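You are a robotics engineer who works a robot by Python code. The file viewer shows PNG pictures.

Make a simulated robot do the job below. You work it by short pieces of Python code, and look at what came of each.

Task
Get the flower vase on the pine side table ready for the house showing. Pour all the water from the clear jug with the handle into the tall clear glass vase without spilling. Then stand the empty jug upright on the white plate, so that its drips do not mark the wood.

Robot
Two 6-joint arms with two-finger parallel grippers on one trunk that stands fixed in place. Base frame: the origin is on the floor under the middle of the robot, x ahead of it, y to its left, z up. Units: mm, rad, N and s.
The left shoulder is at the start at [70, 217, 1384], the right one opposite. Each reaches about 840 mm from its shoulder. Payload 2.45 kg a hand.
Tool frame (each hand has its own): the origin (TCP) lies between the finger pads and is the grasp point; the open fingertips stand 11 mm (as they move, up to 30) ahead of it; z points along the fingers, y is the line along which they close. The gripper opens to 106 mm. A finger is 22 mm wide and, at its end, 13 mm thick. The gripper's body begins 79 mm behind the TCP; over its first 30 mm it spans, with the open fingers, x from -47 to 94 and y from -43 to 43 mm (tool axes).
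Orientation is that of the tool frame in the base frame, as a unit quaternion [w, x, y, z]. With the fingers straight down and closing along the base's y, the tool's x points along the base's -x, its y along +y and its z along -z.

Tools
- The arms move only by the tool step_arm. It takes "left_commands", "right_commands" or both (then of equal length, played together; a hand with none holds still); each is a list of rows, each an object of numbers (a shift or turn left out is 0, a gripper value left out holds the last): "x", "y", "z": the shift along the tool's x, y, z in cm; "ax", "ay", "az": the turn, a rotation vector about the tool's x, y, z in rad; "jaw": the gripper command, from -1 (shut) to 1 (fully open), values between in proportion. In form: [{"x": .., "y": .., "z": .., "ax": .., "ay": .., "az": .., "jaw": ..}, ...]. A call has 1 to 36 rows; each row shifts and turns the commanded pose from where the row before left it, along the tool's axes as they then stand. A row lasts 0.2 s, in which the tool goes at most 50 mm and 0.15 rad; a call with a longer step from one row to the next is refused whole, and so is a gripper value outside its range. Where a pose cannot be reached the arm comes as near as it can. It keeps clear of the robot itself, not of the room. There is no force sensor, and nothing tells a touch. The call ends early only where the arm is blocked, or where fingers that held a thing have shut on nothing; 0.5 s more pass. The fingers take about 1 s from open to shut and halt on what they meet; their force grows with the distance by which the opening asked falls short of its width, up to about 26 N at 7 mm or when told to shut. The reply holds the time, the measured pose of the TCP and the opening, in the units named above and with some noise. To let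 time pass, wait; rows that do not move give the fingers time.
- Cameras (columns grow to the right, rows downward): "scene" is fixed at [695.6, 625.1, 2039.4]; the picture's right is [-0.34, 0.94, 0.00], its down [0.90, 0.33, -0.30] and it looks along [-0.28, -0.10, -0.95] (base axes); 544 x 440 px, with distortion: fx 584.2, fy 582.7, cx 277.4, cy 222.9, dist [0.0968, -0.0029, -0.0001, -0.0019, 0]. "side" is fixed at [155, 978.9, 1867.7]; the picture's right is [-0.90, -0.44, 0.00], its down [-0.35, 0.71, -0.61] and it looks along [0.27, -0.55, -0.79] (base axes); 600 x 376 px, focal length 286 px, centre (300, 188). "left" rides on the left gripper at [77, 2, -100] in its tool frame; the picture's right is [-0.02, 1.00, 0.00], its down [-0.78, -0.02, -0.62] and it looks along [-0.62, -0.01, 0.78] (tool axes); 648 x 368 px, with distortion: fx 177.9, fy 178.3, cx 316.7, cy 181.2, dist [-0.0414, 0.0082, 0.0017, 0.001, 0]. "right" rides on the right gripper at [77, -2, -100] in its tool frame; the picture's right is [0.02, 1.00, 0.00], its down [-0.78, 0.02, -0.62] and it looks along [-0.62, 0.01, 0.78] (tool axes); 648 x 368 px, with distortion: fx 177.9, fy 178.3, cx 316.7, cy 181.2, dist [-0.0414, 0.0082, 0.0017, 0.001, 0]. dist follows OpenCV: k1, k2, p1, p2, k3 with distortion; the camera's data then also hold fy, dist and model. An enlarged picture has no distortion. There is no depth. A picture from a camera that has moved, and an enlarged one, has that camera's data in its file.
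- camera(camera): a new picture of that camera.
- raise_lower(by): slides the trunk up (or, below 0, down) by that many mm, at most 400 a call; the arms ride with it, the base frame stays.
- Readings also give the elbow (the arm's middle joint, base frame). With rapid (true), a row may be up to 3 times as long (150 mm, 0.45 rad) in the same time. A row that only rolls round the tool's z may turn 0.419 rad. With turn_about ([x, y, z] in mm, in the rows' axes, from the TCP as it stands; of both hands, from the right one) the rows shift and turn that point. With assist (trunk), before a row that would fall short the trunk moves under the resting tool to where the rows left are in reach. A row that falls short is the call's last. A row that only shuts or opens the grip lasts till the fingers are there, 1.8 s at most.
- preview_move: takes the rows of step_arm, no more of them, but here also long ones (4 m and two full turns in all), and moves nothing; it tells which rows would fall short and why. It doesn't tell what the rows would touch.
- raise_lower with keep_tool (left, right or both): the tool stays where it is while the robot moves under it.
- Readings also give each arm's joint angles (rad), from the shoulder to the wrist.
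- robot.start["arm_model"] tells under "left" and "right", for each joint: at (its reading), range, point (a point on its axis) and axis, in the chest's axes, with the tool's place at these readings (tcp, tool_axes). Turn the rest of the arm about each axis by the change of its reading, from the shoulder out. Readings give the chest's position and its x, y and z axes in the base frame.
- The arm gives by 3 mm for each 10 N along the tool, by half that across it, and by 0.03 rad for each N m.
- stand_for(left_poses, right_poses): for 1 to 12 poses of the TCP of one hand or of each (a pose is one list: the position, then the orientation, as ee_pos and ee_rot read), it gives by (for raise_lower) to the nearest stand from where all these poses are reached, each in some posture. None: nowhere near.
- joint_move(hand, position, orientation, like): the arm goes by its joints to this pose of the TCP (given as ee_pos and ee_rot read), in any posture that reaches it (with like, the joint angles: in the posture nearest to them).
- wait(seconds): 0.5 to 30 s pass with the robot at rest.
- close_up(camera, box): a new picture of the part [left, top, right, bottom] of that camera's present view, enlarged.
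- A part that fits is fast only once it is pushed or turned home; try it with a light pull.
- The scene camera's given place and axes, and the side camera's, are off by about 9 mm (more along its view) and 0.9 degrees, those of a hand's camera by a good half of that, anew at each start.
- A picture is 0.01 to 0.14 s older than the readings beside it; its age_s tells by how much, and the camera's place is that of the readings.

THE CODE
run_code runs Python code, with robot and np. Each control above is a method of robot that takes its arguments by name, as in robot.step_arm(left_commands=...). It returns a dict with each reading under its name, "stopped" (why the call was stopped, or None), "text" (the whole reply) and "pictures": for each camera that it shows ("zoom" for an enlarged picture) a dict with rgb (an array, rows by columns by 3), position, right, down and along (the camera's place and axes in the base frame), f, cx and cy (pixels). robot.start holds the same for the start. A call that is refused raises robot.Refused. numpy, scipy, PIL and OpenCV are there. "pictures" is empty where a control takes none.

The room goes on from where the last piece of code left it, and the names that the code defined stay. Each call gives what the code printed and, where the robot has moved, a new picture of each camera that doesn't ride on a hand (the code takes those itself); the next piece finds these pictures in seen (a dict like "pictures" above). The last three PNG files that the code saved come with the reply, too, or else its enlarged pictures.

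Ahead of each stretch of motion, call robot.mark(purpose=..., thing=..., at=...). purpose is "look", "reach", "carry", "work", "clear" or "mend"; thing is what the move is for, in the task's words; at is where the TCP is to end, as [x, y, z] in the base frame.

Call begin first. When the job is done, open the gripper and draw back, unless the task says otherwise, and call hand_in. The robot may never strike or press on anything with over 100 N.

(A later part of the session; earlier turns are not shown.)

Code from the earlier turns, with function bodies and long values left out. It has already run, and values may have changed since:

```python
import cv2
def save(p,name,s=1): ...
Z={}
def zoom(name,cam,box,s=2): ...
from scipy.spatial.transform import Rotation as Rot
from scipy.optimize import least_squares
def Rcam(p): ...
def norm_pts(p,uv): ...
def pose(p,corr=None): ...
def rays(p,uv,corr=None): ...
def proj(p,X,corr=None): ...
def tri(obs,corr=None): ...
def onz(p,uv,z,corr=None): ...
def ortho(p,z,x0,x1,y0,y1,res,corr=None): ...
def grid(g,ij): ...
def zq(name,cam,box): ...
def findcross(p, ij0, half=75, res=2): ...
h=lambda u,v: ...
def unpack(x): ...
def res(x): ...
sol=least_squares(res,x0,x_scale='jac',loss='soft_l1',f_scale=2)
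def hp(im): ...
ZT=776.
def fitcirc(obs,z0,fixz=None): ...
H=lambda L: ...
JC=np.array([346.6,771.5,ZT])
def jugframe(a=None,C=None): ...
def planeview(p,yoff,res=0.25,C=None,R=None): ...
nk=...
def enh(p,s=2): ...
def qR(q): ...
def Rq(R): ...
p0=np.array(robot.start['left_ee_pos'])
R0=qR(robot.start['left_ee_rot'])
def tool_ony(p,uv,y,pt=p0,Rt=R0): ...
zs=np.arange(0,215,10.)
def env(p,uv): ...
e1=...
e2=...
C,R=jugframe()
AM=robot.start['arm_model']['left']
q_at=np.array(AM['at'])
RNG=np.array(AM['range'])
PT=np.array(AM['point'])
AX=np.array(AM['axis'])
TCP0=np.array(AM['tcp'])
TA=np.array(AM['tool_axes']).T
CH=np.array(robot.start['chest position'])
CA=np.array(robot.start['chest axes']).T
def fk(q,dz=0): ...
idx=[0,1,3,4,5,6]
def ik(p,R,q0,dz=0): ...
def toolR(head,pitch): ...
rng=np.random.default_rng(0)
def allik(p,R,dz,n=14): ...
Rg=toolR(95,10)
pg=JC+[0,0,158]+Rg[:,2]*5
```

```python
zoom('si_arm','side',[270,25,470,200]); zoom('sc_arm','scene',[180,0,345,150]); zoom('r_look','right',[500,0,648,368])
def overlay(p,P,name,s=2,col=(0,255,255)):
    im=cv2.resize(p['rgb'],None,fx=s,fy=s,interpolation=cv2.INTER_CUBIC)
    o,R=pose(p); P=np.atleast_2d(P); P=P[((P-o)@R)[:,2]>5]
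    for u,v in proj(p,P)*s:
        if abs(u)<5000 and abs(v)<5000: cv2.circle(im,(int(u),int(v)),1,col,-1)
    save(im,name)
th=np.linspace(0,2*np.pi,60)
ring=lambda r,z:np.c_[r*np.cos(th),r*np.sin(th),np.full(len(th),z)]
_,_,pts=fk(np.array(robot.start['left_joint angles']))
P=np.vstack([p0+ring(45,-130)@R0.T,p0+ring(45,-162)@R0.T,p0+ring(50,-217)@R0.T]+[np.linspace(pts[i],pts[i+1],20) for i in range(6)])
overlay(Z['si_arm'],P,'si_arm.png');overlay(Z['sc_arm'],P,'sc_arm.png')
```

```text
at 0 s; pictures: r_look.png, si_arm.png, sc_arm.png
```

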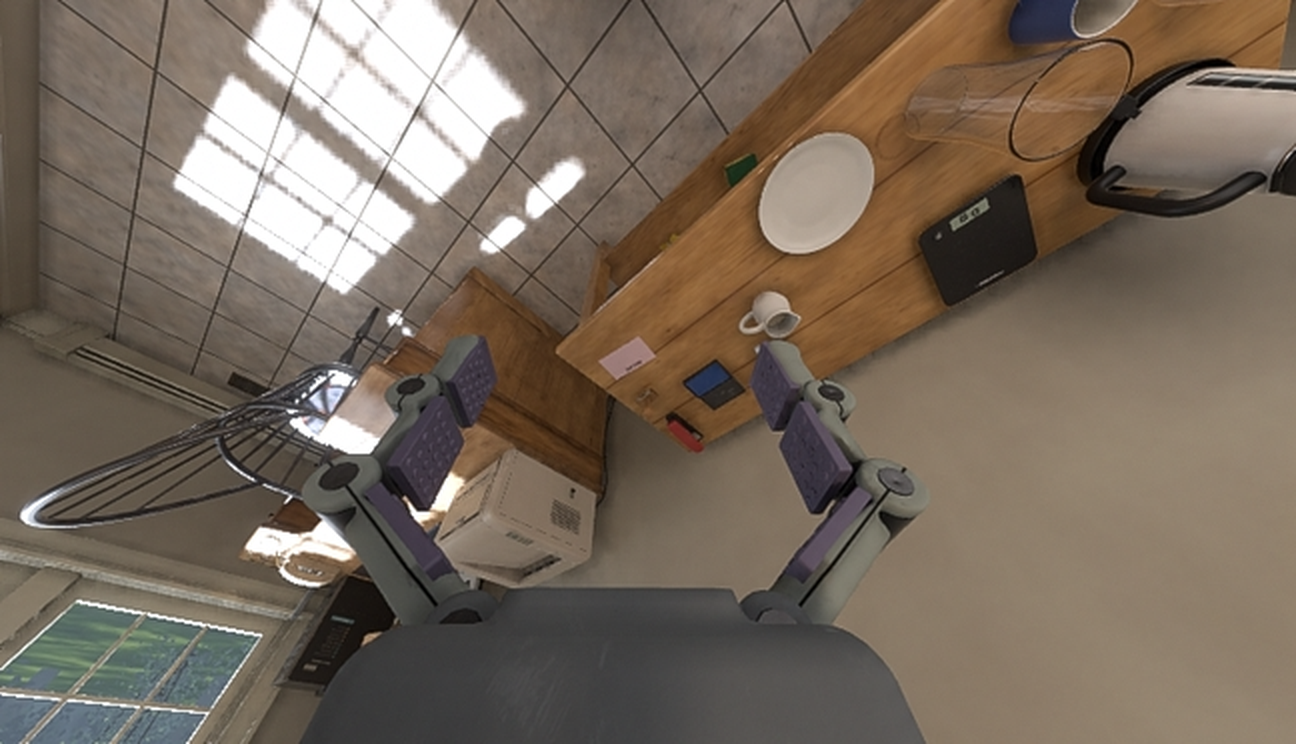

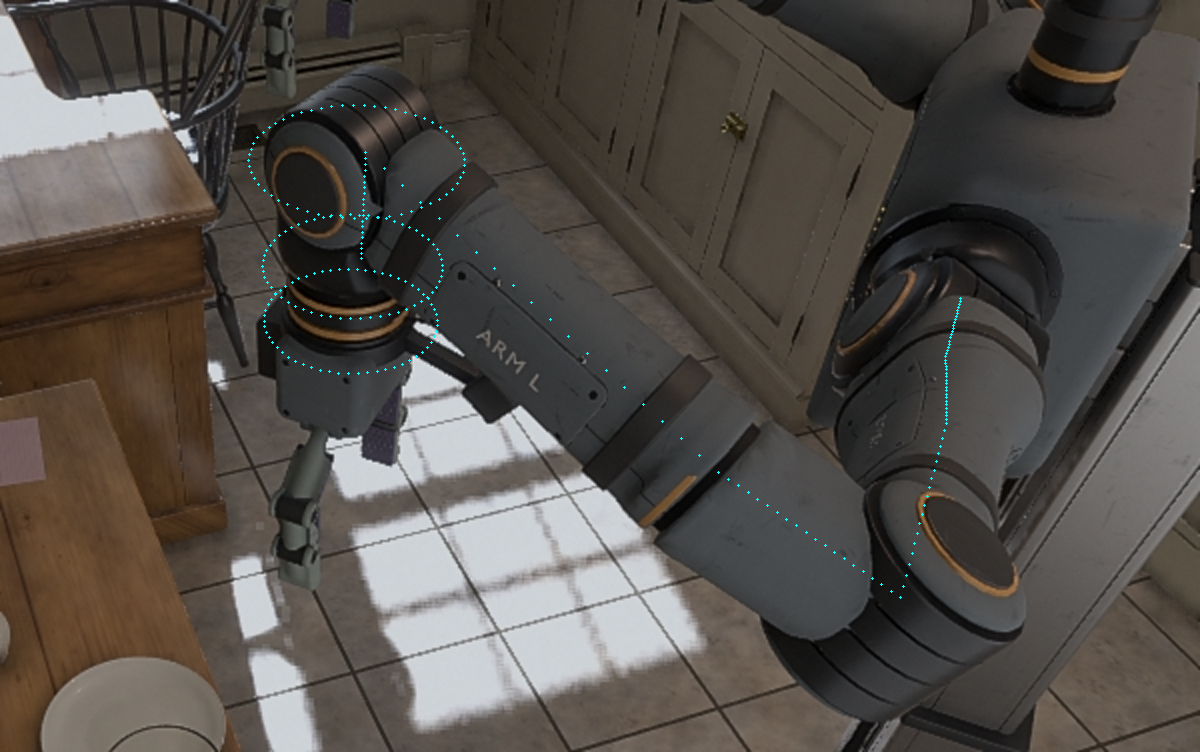

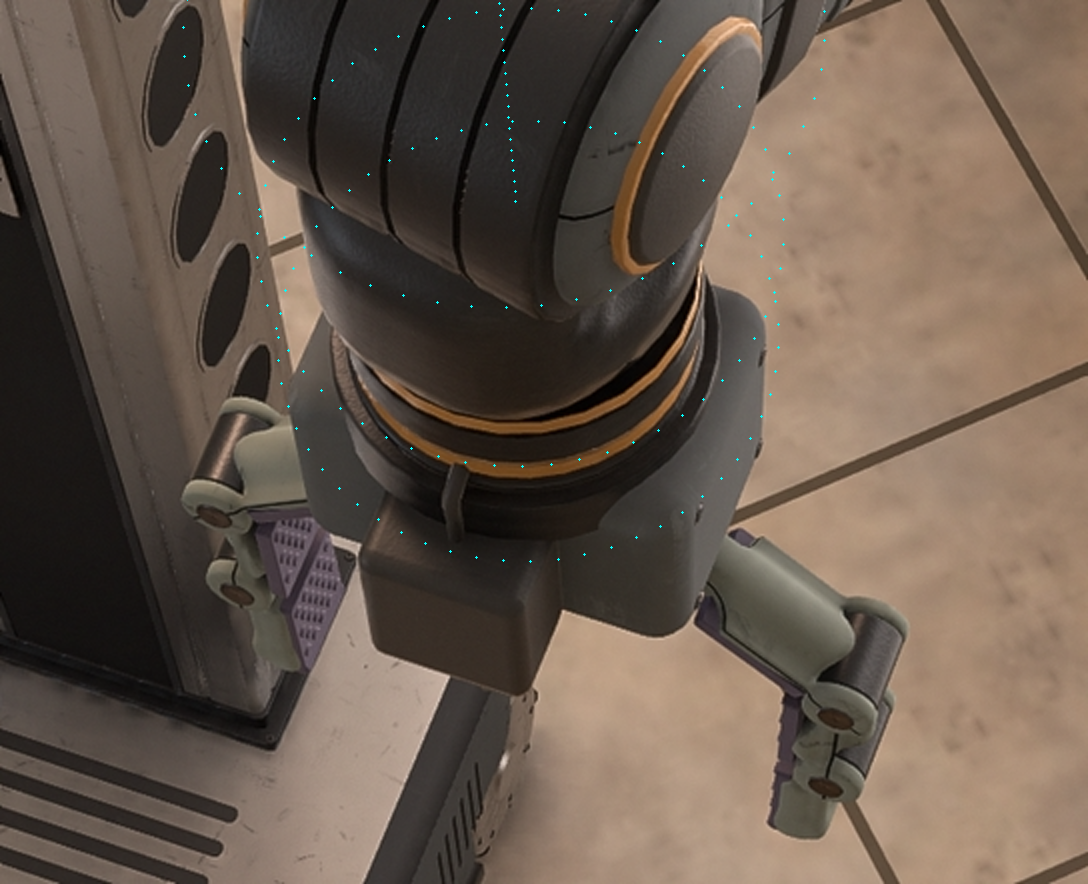

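```python
PZ=np.array([0,10,30,50,65,80,100,120,140,150,160,170,180,190,200,210.]); PR=np.array([53.5,56,57.2,58.4,58.7,58.1,56,53.6,51.3,50.2,49.2,48.5,48.3,48.6,49.3,50.3])
def rout(z,ang=np.pi):
    return np.interp(z,PZ,PR)+13*np.clip((z-165)/45,0,1)**2*np.exp(-(ang/0.33)**2)
gx,gy,gz=np.meshgrid(np.arange(-60,66,1.5),np.arange(-60,61,1.5),np.arange(6.75,210,1.5),indexing='ij')
m=np.hypot(gx,gy)<rout(gz,np.arctan2(gy,gx))-2.3; VX=np.c_[gx[m],gy[m],gz[m]]; dv=1.5**3/1000
print('water ml',(VX[:,2]<94).sum()*dv,'cap',len(VX)*dv)
for t in range(50,110,5):
    u=np.array([-np.sin(np.radians(t)),0,np.cos(np.radians(t))]); zz=np.arange(170,211.); crest=(np.c_[rout(zz,0)-2.3,0*zz,zz]@u).max()
    print(t, round((VX@u<np.array([61,0,210])@u).sum()*dv), round((VX@u<crest).sum()*dv))
def slerp(Ra,Rb,s): return Rot.from_rotvec(s*Rot.from_matrix(Rb@Ra.T).as_rotvec()).as_matrix()@Ra
def ease(n,a=0.25):
    t=np.linspace(0,1,2001); v=np.minimum(1,np.minimum(t,1-t)/a); v=np.sin(v*np.pi/2)**2; s=np.cumsum(v); s/=s[-1]
    return np.interp(np.arange(1,n+1)/n,t,s)
def torows(pa,Ra,poses,jaw=None):
    rows=[]
    for p,R in poses:
        d=Ra.T@(p-pa)/10; w=Rot.from_matrix(Ra.T@R).as_rotvec()
        r=dict(x=float(d[0]),y=float(d[1]),z=float(d[2]),ax=float(w[0]),ay=float(w[1]),az=float(w[2]))
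        if jaw is not None: r['jaw']=jaw
        rows.append(r); pa,Ra=p,R
    return rows
def bez(P,s):
    P=[np.array(p,float) for p in P]
    while len(P)>1: P=[(1-s)*a+s*b for a,b in zip(P,P[1:])]
    return P[0]
VC=np.array([520.8,502.2]); VZ=998.5
def vase_d(X):
    X=np.atleast_2d(X); r=np.linalg.norm(X[:,:2]-VC,axis=1); return np.hypot(np.clip(r-55,0,None),np.clip(X[:,2]-VZ,0,None))
Rg=toolR(98,4); pj=JC+[0,0,157]; ppre=pj-62*Rg[:,2]
w0=p0-217*R0[:,2]; w1=ppre-217*Rg[:,2]
poses=[]
for s in ease(22):
    R=slerp(R0,Rg,1-(1-s)**1.15); w=bez([w0,w0+[-20,-20,-200],w1+[-50,-70,100],w1],s); poses.append((w+217*R[:,2],R))
q=np.array(robot.start['left_joint angles'])
for p,R in poses:
    q,e=ik(p,R,q); pts=fk(q)[2]; print(p.round(),q,round(e,1),vase_d(pts[5]).round())
rows=torows(p0,R0,poses,1)
print(max(np.linalg.norm([r['x'],r['y'],r['z']]) for r in rows),max(np.linalg.norm([r['ax'],r['ay'],r['az']]) for r in rows))
print(robot.preview_move(left_commands=rows)['text']); qpre=q
```

```text
water ml 849.862125 cap 1721.979
50 1183 1183
55 1053 1053
60 885 891
65 679 704
70 474 526
75 290 368
80 137 234
85 30 125
90 0 51
95 0 8
100 0 10
105 0 13
[ 371.  478. 1354.] [ 0.408  1.769  0.     1.763  1.844 -1.938  0.199] 0.0 [581.]
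[ 367.  480. 1348.] [ 0.448  1.695  0.     1.776  1.776 -2.007  0.201] 1.0 [575.]
[ 358.  485. 1332.] [ 0.396  1.706  0.     1.784  1.753 -2.007  0.161] 9.1 [560.]
[ 344.  495. 1307.] [ 0.313  1.713  0.     1.798  1.701 -2.007  0.102] 21.3 [533.]
[ 326.  507. 1274.] [ 0.208  1.703  0.     1.817  1.615 -2.007  0.033] 34.5 [494.]
[ 310.  522. 1239.] [ 0.094  1.674  0.     1.836  1.498 -2.007 -0.032] 44.6 [447.]
[ 296.  537. 1206.] [-0.016  1.629  0.     1.854  1.36  -2.007 -0.093] 49.6 [398.]
[ 285.  552. 1173.] [-0.122  1.572  0.     1.868  1.203 -2.007 -0.154] 49.4 [350.]
[ 277.  567. 1142.] [-0.264  1.571  0.     1.874  1.092 -1.944 -0.191] 43.9 [304.]
[ 272.  582. 1113.] [-0.397  1.571  0.     1.873  0.982 -1.878 -0.22 ] 33.2 [266.]
[ 270.  597. 1085.] [-0.516  1.571  0.     1.867  0.873 -1.815 -0.247] 18.2 [238.]
[ 271.  611. 1059.] [-0.619  1.571  0.     1.855  0.768 -1.756 -0.275] 0.0 [220.]
[ 275.  625. 1035.] [-0.367  1.088  0.     1.756  0.167 -1.919 -0.71 ] 0.0 [186.]
[ 281.  639. 1013.] [-0.284  0.902  0.     1.64  -0.14  -1.854 -0.907] 0.0 [157.]
[291. 653. 994.] [-0.213  0.775  0.     1.508 -0.37  -1.748 -1.025] 0.0 [132.]
[303. 666. 977.] [-0.138  0.682  0.     1.36  -0.557 -1.631 -1.091] 0.0 [113.]
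[318. 679. 962.] [-0.053  0.614  0.     1.194 -0.72  -1.514 -1.116] 0.0 [100.]
[332. 692. 951.] [ 0.038  0.566  0.     1.021 -0.862 -1.409 -1.108] 0.0 [93.]
[345. 701. 944.] [ 0.123  0.538  0.     0.867 -0.973 -1.332 -1.08 ] 0.0 [87.]
[352. 707. 939.] [ 0.185  0.524  0.     0.757 -1.044 -1.285 -1.05 ] 0.0 [83.]
[355. 710. 938.] [ 0.214  0.518  0.     0.707 -1.074 -1.266 -1.034] 0.0 [81.]
[355. 710. 937.] [ 0.219  0.517  0.     0.699 -1.078 -1.263 -1.031] 0.0 [81.]
4.100152824721572 0.13321033317978467
left hand would fall short: row 3, 4, 5, 6, 7, 8, 16, 17, 18, 19, 20 (row 3: joint 5 at its end (1 is at the shoulder); short by 21.0 mm and 0.052 rad; another posture of the arm reaches the last pose; with assist the robot looks for a place from which the rows are in reach)
at 0 s; pictures: scene, side
```

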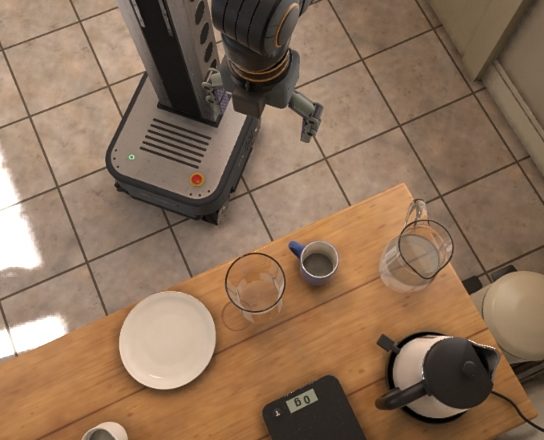

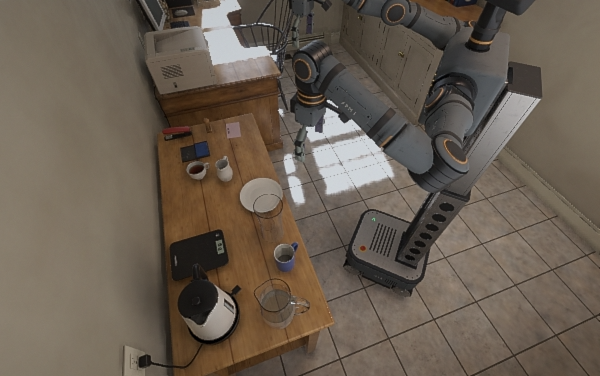

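```python
def box(x,y,z,n=4):
    return np.array(np.meshgrid(np.linspace(*x,n),np.linspace(*y,n),np.linspace(*z,n))).reshape(3,-1).T
def gripper_pts(half=53):
    F=[]
    for s in(1,-1):
        F+=[box((-11,11),(s*half,s*(half+14)),(-18,13)),box((-12,12),(s*half,s*(half+21)),(-45,-12)),box((-12,12),(s*half,s*(half+26)),(-68,-42)),box((-12,12),(s*25,s*60),(-90,-65))]
    return np.vstack(F+[box((-47,30),(-43,43),(-125,-79),6),box((30,100),(-23,23),(-125,-79),5),ring(38,-140),ring(38,-170),ring(45,-195),ring(50,-217),ring(44,-240),ring(25,-260),[[0,0,-267]]])
GP=gripper_pts()
def cyl_d(X,c,r,zt):
    rr=np.linalg.norm(X[:,:2]-c,axis=1); return np.hypot(np.clip(rr-r,0,None),np.clip(X[:,2]-zt,0,None)).min()
def clear(X): return dict(vase=round(vase_d(X).min()),mug=round(min(cyl_d(X,[411,594],42,869),cyl_d(X,[395,542],20,869))),kettle=round(min(cyl_d(X,[536,892],100,1020),cyl_d(X,[610,810],45,1010))),table=round(X[:,2].min()-ZT))
qs=np.array(robot.start['left_joint angles'])
for s in np.linspace(0,1,16):
    q=qs+(qpre-qs)*s; p,R,pts=fk(q); X=p+GP@R.T
    print(round(s,2),p.round(),pts[5].round(),clear(X),round(cyl_d(X,JC[:2],59,987)),round(cyl_d(X,[265,746],35,975)), round(np.linalg.norm(np.cross(p-p0,(ppre-p0)/np.linalg.norm(ppre-p0)))))
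aa=np.linspace(-np.pi,np.pi,73)
JP=np.vstack([np.c_[rout(z,aa)*np.cos(aa),rout(z,aa)*np.sin(aa),np.full(73,z)] for z in np.arange(0,211,5.)]+[box((-113,-55),(-12,12),(60,195))])
LIP=np.array([62.,0,210])
Cj,Rj=jugframe(); pgr=pj+6*Rg[:,2]
tT=Rj.T@(pgr-Cj); RT=Rj.T@Rg   # tool in jug frame
Rz=lambda d:Rot.from_euler('z',d,degrees=True).as_matrix(); Ry=lambda d:Rot.from_euler('y',d,degrees=True).as_matrix()
def pourpose(psi,t,back,hh,bank=6):
    R=Rz(psi)@Ry(t)@Rz(bank); lip=np.r_[VC-back*np.array([np.cos(np.radians(psi)),np.sin(np.radians(psi))]),VZ+hh]
    return lip-R@LIP,R
for psi in (-35,-50):
  q=qpre
  for t in (30,45,55,60,65,70,80,90,100,110,115):
    for hh in range(0,120,2):
        C,R=pourpose(psi,t,20,hh); p=C+R@tT; Rt=R@RT
        a,b=vase_d(C+JP@R.T).min(),vase_d(p+gripper_pts(51)@Rt.T).min()
        if min(a,b)>12: break
    q,e=ik(p,Rt,q); print(psi,t,hh,round(a),round(b),p.round(),q,round(e,1))
for hd in (20,35,50):
    R=Rz(hd-80.4); C=np.array([662.5,351.2,783]); p=C+R@tT; Rt=R@RT; q,e=ik(p,Rt,qpre); print(hd,q,round(e,1),clear(np.vstack([C+JP@R.T,p+GP@Rt.T])))
```

```text
0.0 [ 368.  476. 1358.] [ 368.  475. 1575.] {'vase': 358, 'mug': 476, 'kettle': 431, 'table': 569} 397 415 3
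0.07 [ 395.  516. 1338.] [ 380.  501. 1554.] {'vase': 330, 'mug': 456, 'kettle': 389, 'table': 544} 367 391 36
0.13 [ 416.  558. 1315.] [ 392.  526. 1528.] {'vase': 298, 'mug': 424, 'kettle': 348, 'table': 515} 338 367 70
0.2 [ 430.  600. 1289.] [ 403.  548. 1498.] {'vase': 265, 'mug': 391, 'kettle': 310, 'table': 484} 310 343 97
0.27 [ 437.  639. 1260.] [ 413.  568. 1464.] {'vase': 235, 'mug': 356, 'kettle': 273, 'table': 449} 280 317 119
0.33 [ 437.  676. 1229.] [ 421.  584. 1426.] {'vase': 209, 'mug': 320, 'kettle': 237, 'table': 413} 232 275 133
0.4 [ 431.  707. 1197.] [ 428.  597. 1384.] {'vase': 193, 'mug': 283, 'kettle': 198, 'table': 375} 183 229 141
0.47 [ 420.  734. 1164.] [ 434.  606. 1339.] {'vase': 186, 'mug': 250, 'kettle': 158, 'table': 337} 136 183 143
0.53 [ 406.  753. 1132.] [ 437.  610. 1292.] {'vase': 179, 'mug': 221, 'kettle': 130, 'table': 301} 93 139 140
0.6 [ 391.  767. 1101.] [ 438.  609. 1243.] {'vase': 172, 'mug': 199, 'kettle': 116, 'table': 267} 56 98 133
0.67 [ 376.  773. 1072.] [ 436.  603. 1192.] {'vase': 146, 'mug': 178, 'kettle': 93, 'table': 238} 27 62 122
0.73 [ 364.  774. 1044.] [ 431.  592. 1142.] {'vase': 111, 'mug': 158, 'kettle': 73, 'table': 213} 2 31 108
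0.8 [ 355.  768. 1018.] [ 424.  576. 1092.] {'vase': 66, 'mug': 125, 'kettle': 59, 'table': 193} 0 6 89
0.87 [350. 755. 992.] [ 414.  554. 1043.] {'vase': 28, 'mug': 92, 'kettle': 63, 'table': 176} 0 0 66
0.93 [350. 736. 966.] [401. 527. 996.] {'vase': 18, 'mug': 63, 'kettle': 77, 'table': 146} 0 0 37
1.0 [355. 710. 937.] [385. 496. 952.] {'vase': 31, 'mug': 27, 'kettle': 97, 'table': 120} 13 3 0
-35 30 74 16 13 [ 439.  559. 1057.] [-0.436  0.759  0.     1.831 -0.888 -1.115 -1.872] 0.0
-35 45 64 31 13 [ 438.  560. 1068.] [-0.436  0.787  0.     1.863 -0.845 -1.165 -2.157] 0.0
-35 55 50 33 13 [ 439.  559. 1068.] [-0.412  0.757  0.     1.855 -0.858 -1.169 -2.356] 0.0
-35 60 44 33 12 [ 441.  557. 1069.] [-0.398  0.74   0.     1.852 -0.866 -1.171 -2.458] 0.0
-35 65 40 34 13 [ 443.  556. 1071.] [-0.384  0.728  0.     1.853 -0.871 -1.177 -2.563] 0.0
-35 70 36 35 13 [ 446.  554. 1074.] [-0.367  0.711  0.     1.852 -0.879 -1.18  -2.669] 0.0
-35 80 28 27 12 [ 452.  550. 1078.] [-0.328  0.667  0.     1.842 -0.906 -1.18  -2.882] 0.0
-35 90 20 19 13 [ 460.  544. 1080.] [-0.32   0.643  0.     1.815 -0.968 -1.153 -3.002] 15.1
-35 100 14 13 14 [ 470.  537. 1082.] [-0.317  0.606  0.     1.729 -1.127 -1.083 -3.002] 49.5
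-35 110 14 13 21 [ 480.  530. 1088.] [-0.226  0.498  0.     1.565 -1.38  -1.017 -3.002] 81.6
-35 115 14 13 24 [ 486.  526. 1091.] [-0.17   0.452  0.     1.472 -1.499 -0.999 -3.002] 95.6
-50 30 74 16 13 [ 456.  578. 1057.] [-0.584  1.029  0.     1.769 -0.91  -0.91  -1.562] 0.0
-50 45 64 31 13 [ 455.  579. 1068.] [-0.607  1.088  0.     1.806 -0.84  -0.971 -1.832] 0.0
-50 55 50 33 13 [ 457.  578. 1068.] [-0.58   1.051  0.     1.806 -0.841 -0.972 -2.048] 0.0
-50 60 44 33 12 [ 458.  576. 1069.] [-0.564  1.033  0.     1.808 -0.842 -0.973 -2.158] 0.0
-50 65 40 34 13 [ 460.  574. 1071.] [-0.552  1.022  0.     1.815 -0.836 -0.98  -2.268] 0.0
-50 70 36 35 13 [ 462.  572. 1074.] [-0.536  1.005  0.     1.82  -0.835 -0.985 -2.38 ] 0.0
-50 80 28 27 12 [ 467.  566. 1078.] [-0.496  0.956  0.     1.826 -0.844 -0.987 -2.613] 0.0
-50 90 20 19 13 [ 473.  558. 1080.] [-0.448  0.889  0.     1.825 -0.87  -0.979 -2.85 ] 0.0
-50 100 14 13 14 [ 481.  549. 1082.] [-0.439  0.864  0.     1.821 -0.917 -0.968 -3.002] 10.8
-50 110 14 13 21 [ 489.  540. 1088.] [-0.578  1.08   0.     1.892 -0.837 -1.048 -3.002] 40.0
-50 115 14 13 24 [ 493.  534. 1091.] [-0.686  1.312  0.     1.966 -0.674 -1.175 -3.002] 50.5
20 [ 0.285  0.118  0.     0.877 -2.322 -0.423 -0.632] 0.0 {'vase': 41, 'mug': 197, 'kettle': 310, 'table': 7}
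35 [ 0.399  0.024  0.     0.723 -2.037 -0.682 -0.922] 0.0 {'vase': 39, 'mug': 194, 'kettle': 325, 'table': 7}
50 [ 0.719 -0.043  0.     0.19  -1.985 -1.02  -0.828] 4.3 {'vase': 42, 'mug': 195, 'kettle': 348, 'table': 7}
at 0 s; pictures: none, as the robot has not moved
```

```python
for dz in (40,0,-60):
  for psi in (-55,-65,-75,-85,-95,-110):
    q=np.array([-0.4,0.9,0,1.5,-1.2,-0.6,-0.8]); out=[]
    for t,hh in ((30,74),(60,44),(90,20),(112,14)):
        C,R=pourpose(psi,t,20,hh); p=C+R@tT; Rt=R@RT
        q,e=ik(p,Rt,q,dz); out.append((q,e))
    print(dz,psi,out[0][0],out[-1][0],round(out[-1][1],1))
```

```text
40 -55 [-0.492  0.876  0.     1.593 -1.179 -0.697 -1.44 ] [-0.362  0.698  0.     1.627 -1.268 -0.762 -3.002] 25.6
40 -65 [-0.484  0.942  0.     1.482 -1.477 -0.542 -1.101] [-0.408  0.819  0.     1.658 -1.202 -0.659 -2.988] 0.0
40 -75 [-0.41   0.956  0.     1.33  -2.05  -0.448 -0.551] [-0.442  0.917  0.     1.588 -1.453 -0.533 -2.65 ] 0.0
40 -85 [-0.263  0.929  0.     1.131 -2.777 -0.517  0.092] [-0.429  0.97   0.     1.482 -1.923 -0.455 -2.146] 0.0
40 -95 [-0.307  0.998  0.     1.16  -2.862 -0.579  0.211] [-0.354  0.974  0.     1.34  -2.549 -0.489 -1.545] 0.0
40 -110 [-0.427  1.153  0.     1.233 -2.862 -0.678  0.303] [-0.363  1.058  0.     1.28  -2.862 -0.649 -1.198] 31.1
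0 -55 [-0.62   1.099  0.     1.728 -0.971 -0.839 -1.435] [-0.568  1.072  0.     1.857 -0.902 -0.963 -3.002] 31.0
0 -65 [-0.644  1.179  0.     1.62  -1.2   -0.688 -1.145] [-0.504  1.02   0.     1.785 -1.005 -0.782 -3.002] 1.7
0 -75 [-0.577  1.168  0.     1.475 -1.649 -0.534 -0.741] [-0.57   1.146  0.     1.716 -1.192 -0.672 -2.7  ] 0.0
0 -85 [-0.416  1.097  0.     1.29  -2.402 -0.484 -0.103] [-0.584  1.207  0.     1.612 -1.545 -0.576 -2.304] 0.0
0 -95 [-0.314  1.078  0.     1.175 -2.862 -0.589  0.287] [-0.508  1.182  0.     1.475 -2.115 -0.52  -1.781] 0.0
0 -110 [-0.421  1.222  0.     1.225 -2.862 -0.708  0.37 ] [-0.352  1.13   0.     1.284 -2.862 -0.663 -1.13 ] 11.4
-60 -55 [-0.864  1.571  0.     1.843 -0.687 -1.154 -1.212] [-0.926  1.933  0.     1.982 -0.334 -1.45  -2.567] 0.0
-60 -65 [-0.878  1.571  0.     1.706 -0.927 -0.979 -1.012] [-0.755  1.571  0.     1.922 -0.689 -1.13  -2.751] 8.5
-60 -75 [-0.87   1.571  0.     1.56  -1.248 -0.834 -0.723] [-0.781  1.571  0.     1.812 -0.913 -0.977 -2.562] 20.3
-60 -85 [-0.835  1.571  0.     1.429 -1.628 -0.756 -0.381] [-0.791  1.571  0.     1.682 -1.22  -0.846 -2.279] 24.6
-60 -95 [-0.452  1.295  0.     1.263 -2.562 -0.597  0.211] [-0.778  1.571  0.     1.549 -1.599 -0.776 -1.923] 20.0
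-60 -110 [-1.152  1.914  0.     1.128 -1.846 -1.112  0.12 ] [-0.846  1.679  0.     1.382 -1.965 -0.904 -1.494] 0.0
at 0 s; pictures: none, as the robot has not moved
```

```python
Rm=toolR(95,20); pm=np.array([350,665,1055.]); qm,e=ik(pm,Rm,qpre); print(qm,e)
for s in np.linspace(0,1,9):
    q=qs+(qm-qs)*s; p,R,pts=fk(q); X=p+GP@R.T
    print(round(s,2),p.round(),pts[5].round(),clear(X),round(cyl_d(X,JC[:2],59,987)), round(np.linalg.norm(np.cross(p-p0,(pm-p0)/np.linalg.norm(pm-p0)))))
ppre=pj-72*Rg[:,2]
q=qm
from scipy.spatial import cKDTree
JT=cKDTree(Cj+JP@Rj.T)
for s in ease(9):
    p=bez([pm,pm+[0,8,-60],ppre-20*Rg[:,2]+[0,0,5],ppre],s); R=slerp(Rm,Rg,s); q,e=ik(p,R,q); X=p+GP@R.T
    print(p.round(),q,round(e,1),clear(X),JT.query(X)[0].min().round())
print('carry')
C1,R1=pourpose(-74,30,20,74)
g0=Cj+Rj@[0,0,157]; g1=C1+R1@[0,0,157]
sm=lambda s,a,b:(lambda u:u*u*(3-2*u))(np.clip((s-a)/(b-a),0,1))
for s in np.linspace(0,1,15):
    g=bez([g0,g0+[0,0,110],g1+[-25,70,0],g1],s); R=Rz(17.6+(-74-17.6)*sm(s,0.1,1))@Ry(30*sm(s,0.55,1.0))@Rz(6*sm(s,0.1,1))
    C=g-R@[0,0,157]; p=C+R@tT; Rt=R@RT; q,e=ik(p,Rt,q); print(p.round(),q,round(e,1),clear(C+JP@R.T),clear(p+GP@Rt.T)['vase'])
```

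```text
[-0.259  0.964  0.     1.662 -0.248 -1.65  -1.32 ] 2.0247271344556854e-13
0.0 [ 368.  476. 1358.] [ 368.  475. 1575.] {'vase': 358, 'mug': 476, 'kettle': 431, 'table': 569} 397 3
0.12 [ 393.  513. 1310.] [ 393.  483. 1525.] {'vase': 301, 'mug': 425, 'kettle': 371, 'table': 512} 347 25
0.25 [ 408.  548. 1263.] [ 411.  488. 1471.] {'vase': 242, 'mug': 364, 'kettle': 316, 'table': 456} 302 45
0.38 [ 415.  581. 1217.] [ 422.  491. 1414.] {'vase': 194, 'mug': 310, 'kettle': 267, 'table': 403} 260 56
0.5 [ 414.  609. 1175.] [ 426.  491. 1356.] {'vase': 164, 'mug': 263, 'kettle': 222, 'table': 356} 205 58
0.62 [ 405.  633. 1137.] [ 423.  488. 1297.] {'vase': 161, 'mug': 225, 'kettle': 185, 'table': 318} 155 53
0.75 [ 391.  651. 1104.] [ 412.  482. 1239.] {'vase': 136, 'mug': 200, 'kettle': 156, 'table': 289} 114 40
0.88 [ 372.  662. 1077.] [ 393.  473. 1183.] {'vase': 106, 'mug': 193, 'kettle': 142, 'table': 272} 86 22
1.0 [ 350.  665. 1055.] [ 368.  462. 1129.] {'vase': 86, 'mug': 169, 'kettle': 144, 'table': 262} 73 0
[ 350.  666. 1051.] [-0.25   0.942  0.     1.647 -0.276 -1.641 -1.327] 0.0 {'vase': 83, 'mug': 164, 'kettle': 142, 'table': 257} 77.0
[ 350.  668. 1032.] [-0.205  0.844  0.     1.568 -0.401 -1.593 -1.346] 0.0 {'vase': 71, 'mug': 143, 'kettle': 136, 'table': 236} 64.0
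[ 352.  672. 1008.] [-0.145  0.739  0.     1.448 -0.548 -1.525 -1.341] 0.0 {'vase': 65, 'mug': 115, 'kettle': 131, 'table': 208} 52.0
[353. 676. 986.] [-0.082  0.658  0.     1.318 -0.676 -1.46  -1.309] 0.0 {'vase': 52, 'mug': 89, 'kettle': 127, 'table': 182} 45.0
[355. 681. 968.] [-0.015  0.596  0.     1.177 -0.79  -1.404 -1.258] 0.0 {'vase': 41, 'mug': 67, 'kettle': 121, 'table': 160} 42.0
[357. 686. 953.] [ 0.056  0.552  0.     1.031 -0.895 -1.356 -1.193] 0.0 {'vase': 36, 'mug': 49, 'kettle': 116, 'table': 142} 40.0
[357. 693. 943.] [ 0.129  0.522  0.     0.881 -0.992 -1.318 -1.119] 0.0 {'vase': 32, 'mug': 35, 'kettle': 110, 'table': 128} 35.0
[357. 699. 939.] [ 0.183  0.509  0.     0.772 -1.057 -1.296 -1.062] 0.0 {'vase': 30, 'mug': 29, 'kettle': 105, 'table': 122} 31.0
[357. 700. 938.] [ 0.194  0.507  0.     0.751 -1.07  -1.292 -1.051] 0.0 {'vase': 30, 'mug': 28, 'kettle': 104, 'table': 121} 30.0
carry
[346. 777. 933.] [ 0.493  0.582  0.     0.19  -1.27  -1.028 -0.807] 10.6 {'vase': 207, 'mug': 88, 'kettle': 63, 'table': 0} 53
[347. 776. 955.] [ 0.407  0.601  0.     0.372 -1.163 -1.08  -0.925] 0.0 {'vase': 205, 'mug': 86, 'kettle': 63, 'table': 22} 50
[352. 771. 974.] [ 0.253  0.636  0.     0.654 -1.009 -1.156 -1.07 ] 0.0 {'vase': 198, 'mug': 81, 'kettle': 63, 'table': 42} 46
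[360. 764. 991.] [ 0.131  0.674  0.     0.859 -0.924 -1.187 -1.146] 0.0 {'vase': 189, 'mug': 72, 'kettle': 62, 'table': 58} 48
[ 370.  755. 1005.] [ 0.008  0.721  0.     1.038 -0.864 -1.178 -1.183] 0.0 {'vase': 176, 'mug': 62, 'kettle': 60, 'table': 73} 59
[ 382.  744. 1018.] [-0.117  0.78   0.     1.191 -0.823 -1.136 -1.184] 0.0 {'vase': 160, 'mug': 49, 'kettle': 60, 'table': 85} 74
[ 396.  730. 1028.] [-0.243  0.852  0.     1.314 -0.803 -1.065 -1.144] 0.0 {'vase': 142, 'mug': 36, 'kettle': 61, 'table': 95} 96
[ 410.  716. 1036.] [-0.363  0.936  0.     1.402 -0.818 -0.975 -1.059] 0.0 {'vase': 123, 'mug': 23, 'kettle': 64, 'table': 103} 87
[ 425.  699. 1043.] [-0.473  1.025  0.     1.455 -0.88  -0.879 -0.931] 0.0 {'vase': 103, 'mug': 18, 'kettle': 70, 'table': 110} 76
[ 439.  683. 1048.] [-0.561  1.109  0.     1.478 -0.987 -0.791 -0.822] 0.0 {'vase': 87, 'mug': 20, 'kettle': 76, 'table': 112} 66
[ 453.  665. 1052.] [-0.619  1.173  0.     1.48  -1.133 -0.718 -0.748] 0.0 {'vase': 73, 'mug': 21, 'kettle': 79, 'table': 113} 53
[ 466.  648. 1054.] [-0.64   1.205  0.     1.47  -1.303 -0.657 -0.71 ] 0.0 {'vase': 59, 'mug': 22, 'kettle': 77, 'table': 113} 40
[ 477.  630. 1056.] [-0.631  1.208  0.     1.46  -1.466 -0.608 -0.703] 0.0 {'vase': 44, 'mug': 26, 'kettle': 74, 'table': 115} 26
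[ 486.  614. 1057.] [-0.608  1.194  0.     1.464 -1.578 -0.571 -0.726] 0.0 {'vase': 30, 'mug': 30, 'kettle': 73, 'table': 117} 15
[ 493.  598. 1057.] [-0.588  1.173  0.     1.491 -1.59  -0.548 -0.791] 0.0 {'vase': 16, 'mug': 31, 'kettle': 79, 'table': 119} 12
at 0 s; pictures: none, as the robot has not moved
```

```python
Rg=toolR(98,6); pgr=pj+6*Rg[:,2]
print(robot.stand_for(left_poses=[[*map(float,pgr),*Rq(Rg)]])['text'])
robot.mark(purpose='reach',thing='clear jug with the handle',at=[float(v) for v in pgr])
r=robot.joint_move(hand='left',position=[float(v) for v in pm],orientation=Rq(Rm),like=[float(v) for v in qm])
print(r['text'])
def cur(r): return np.array(r['left_ee_pos']),qR(r['left_ee_rot'])
def cam(name,c,s=2):
    rr=robot.camera(camera=c); p=rr['pictures'][c]; p['cam']=c; Z[name]=p
    if s: save(p,name+'.png',s)
    return rr
cam('m_full','left')
```

```text
by: -200.0
time: 3.7
left_ee_pos: [350.6, 664.9, 1054.6]
left_ee_rot: [-0.421, 0.556, 0.603, 0.387]
left_opening: 105.9
left_joint angles: [-0.283, 0.986, 0.0, 1.681, -0.225, -1.658, -1.3]
left_elbow: [51.4, 466.3, 1217.6]
right_ee_pos: [613.7, 10.3, 1381.1]
right_ee_rot: [-0.002, -0.001, 1.0, 0.0]
right_opening: 105.9
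right_joint angles: [1.841, -0.368, 0.0, 0.192, 0.106, -2.014, 0.401]
right_elbow: [330.1, -110.2, 1487.8]
trunk travel left (down, up): [-857.0, 83.0]
chest position: [5.0, 2.5, 1385.1]
chest axes: [[1.0, 0.0, -0.0029], [0.0, 1.0, -0.002], [0.0029, 0.002, 1.0]]
at 4 s; pictures: scene, side, m_full.png
```

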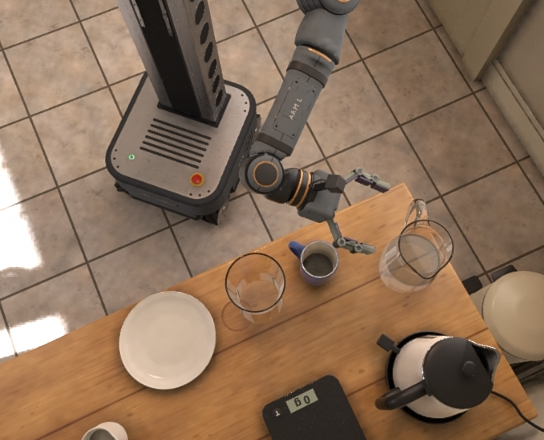

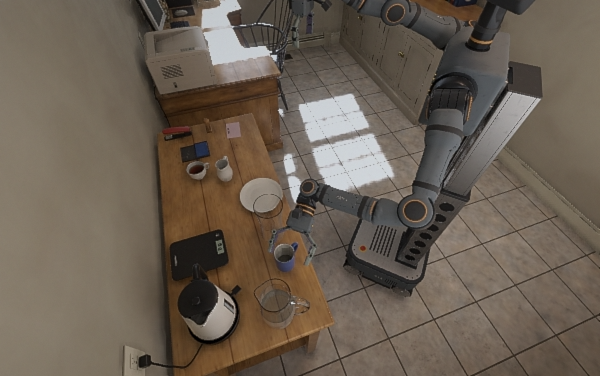

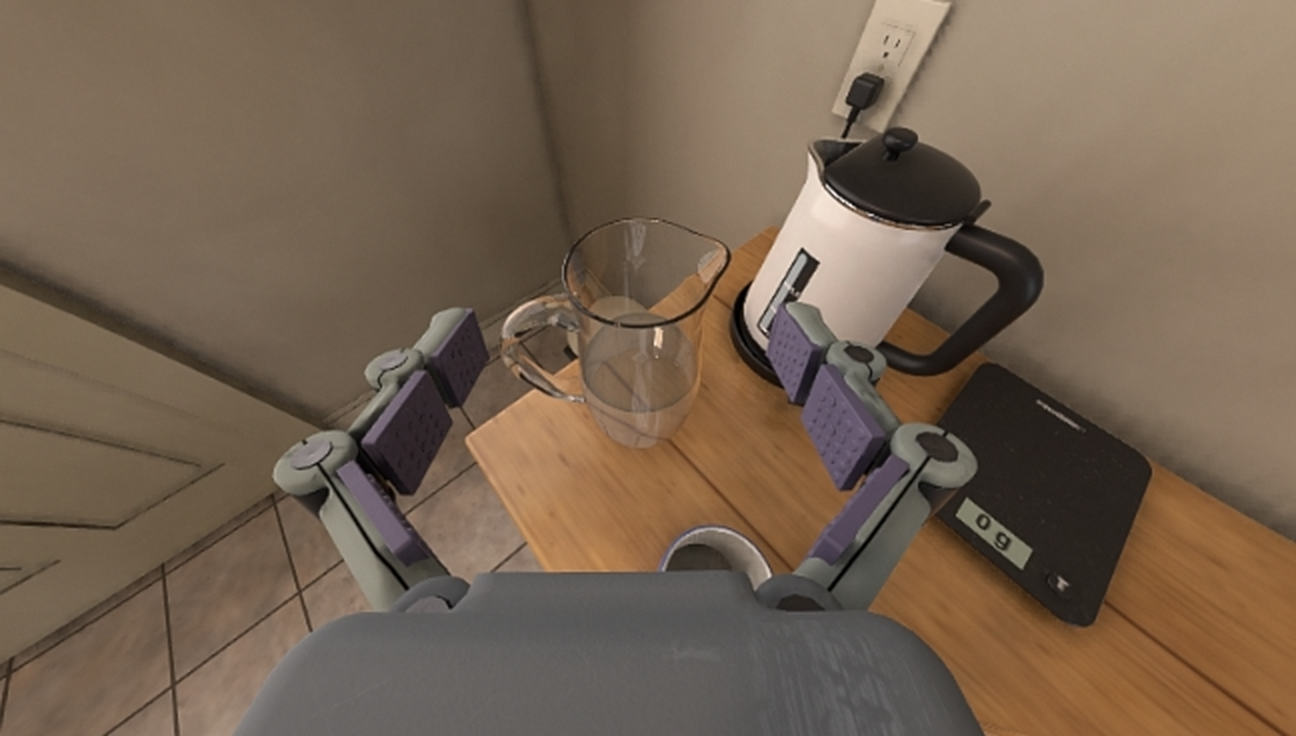

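```python
rm=r
zoom('m_jug','left',[240,100,380,230])
rings=lambda zs,C=None,R=None:(Cj if C is None else C)+np.vstack([np.c_[rout(z,aa)*np.cos(aa),rout(z,aa)*np.sin(aa),np.full(73,z)] for z in zs])@(Rj if R is None else R).T
overlay(Z['m_jug'],rings([0,94,146,168,210]),'a.png')
zoom('m_scale','left',[460,235,550,310])
print(proj(Z['m_scale'],unpack(sol.x)[2][:4])*2)
```

```text
[[695.995 477.573]
 [363.78  206.593]
 [415.798 126.287]
 [747.501 382.926]]
at 4 s; pictures: m_jug.png, a.png, m_scale.png
```

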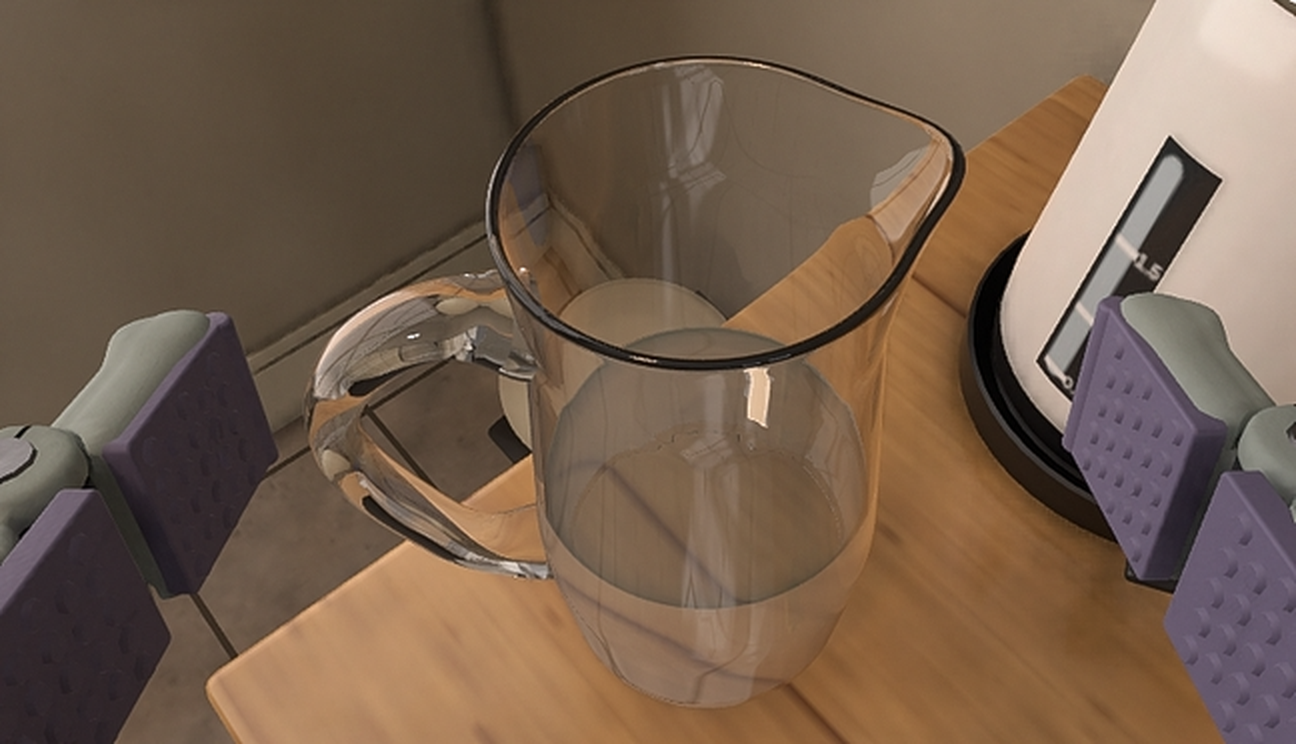

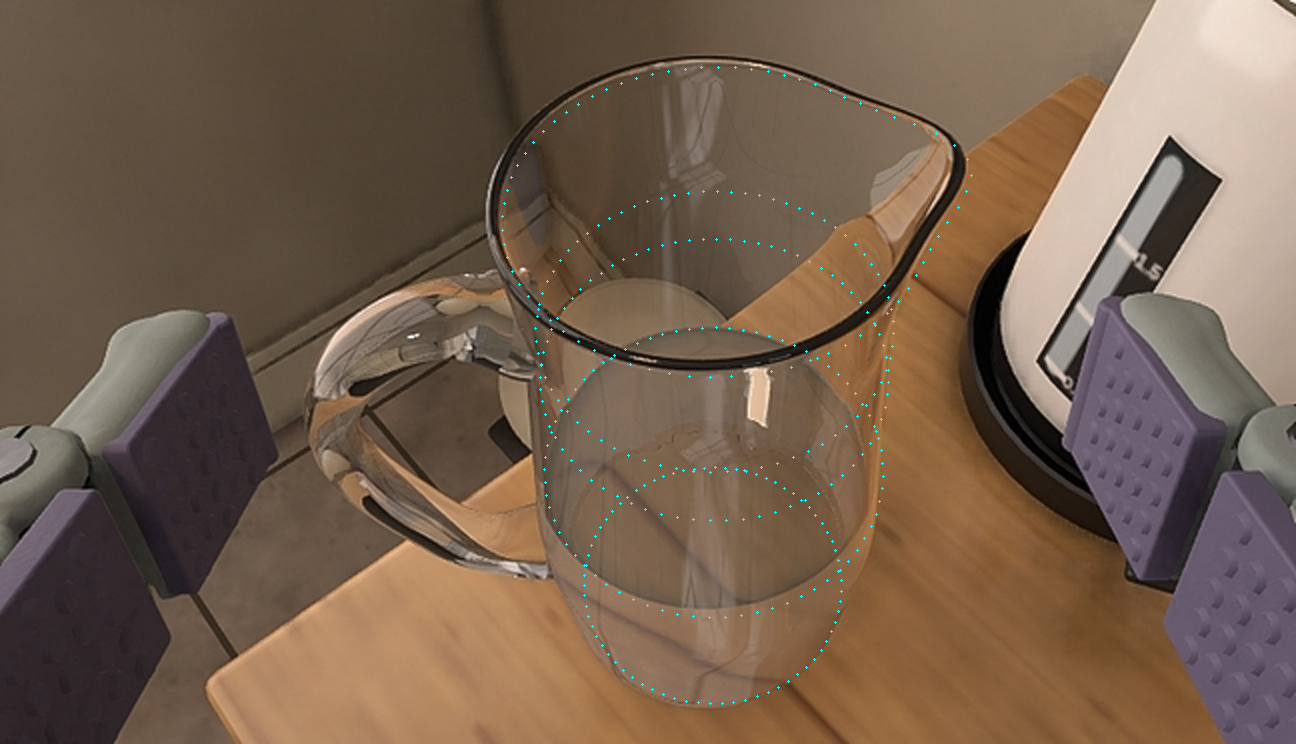

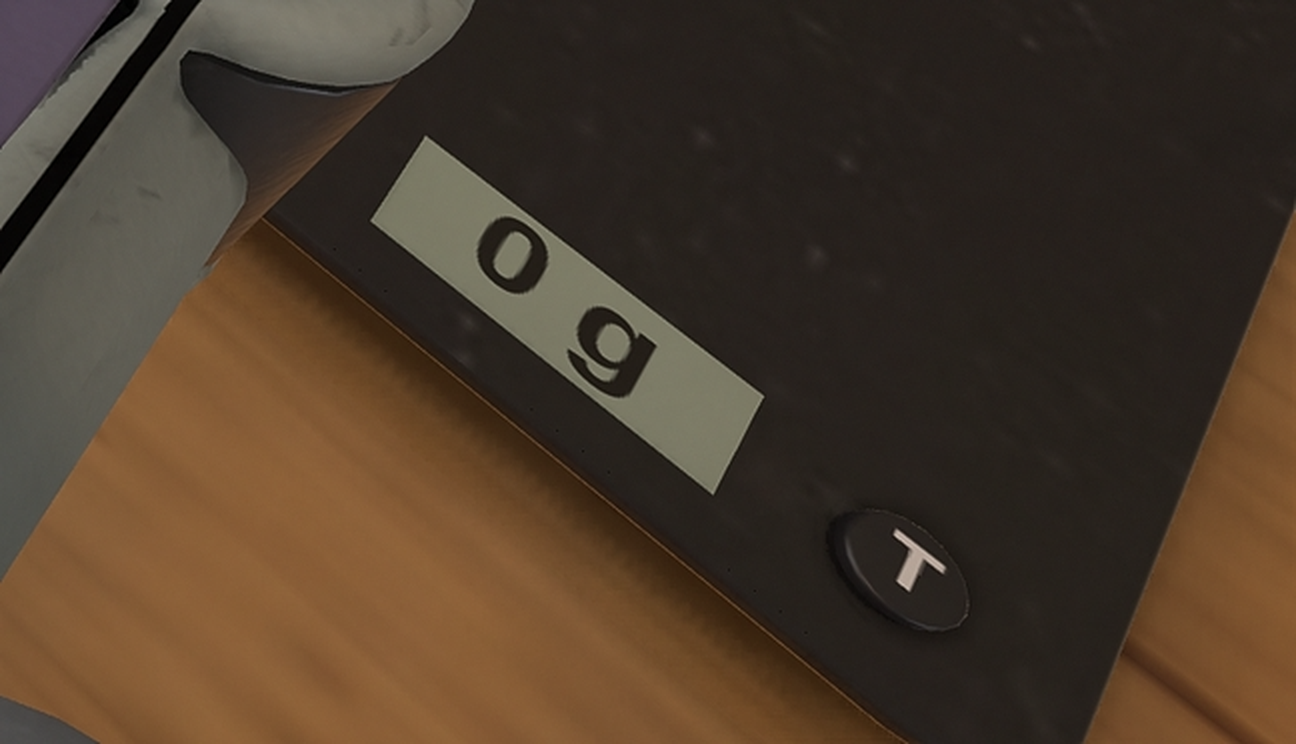

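```python
zoom('fL','left',[130,145,270,255]); zoom('fR','left',[360,145,500,255]); save(enh(zq('m_j2','left',[270,135,365,200])),'a.png')
```

```text
at 4 s; pictures: fL.png, fR.png, a.png
```

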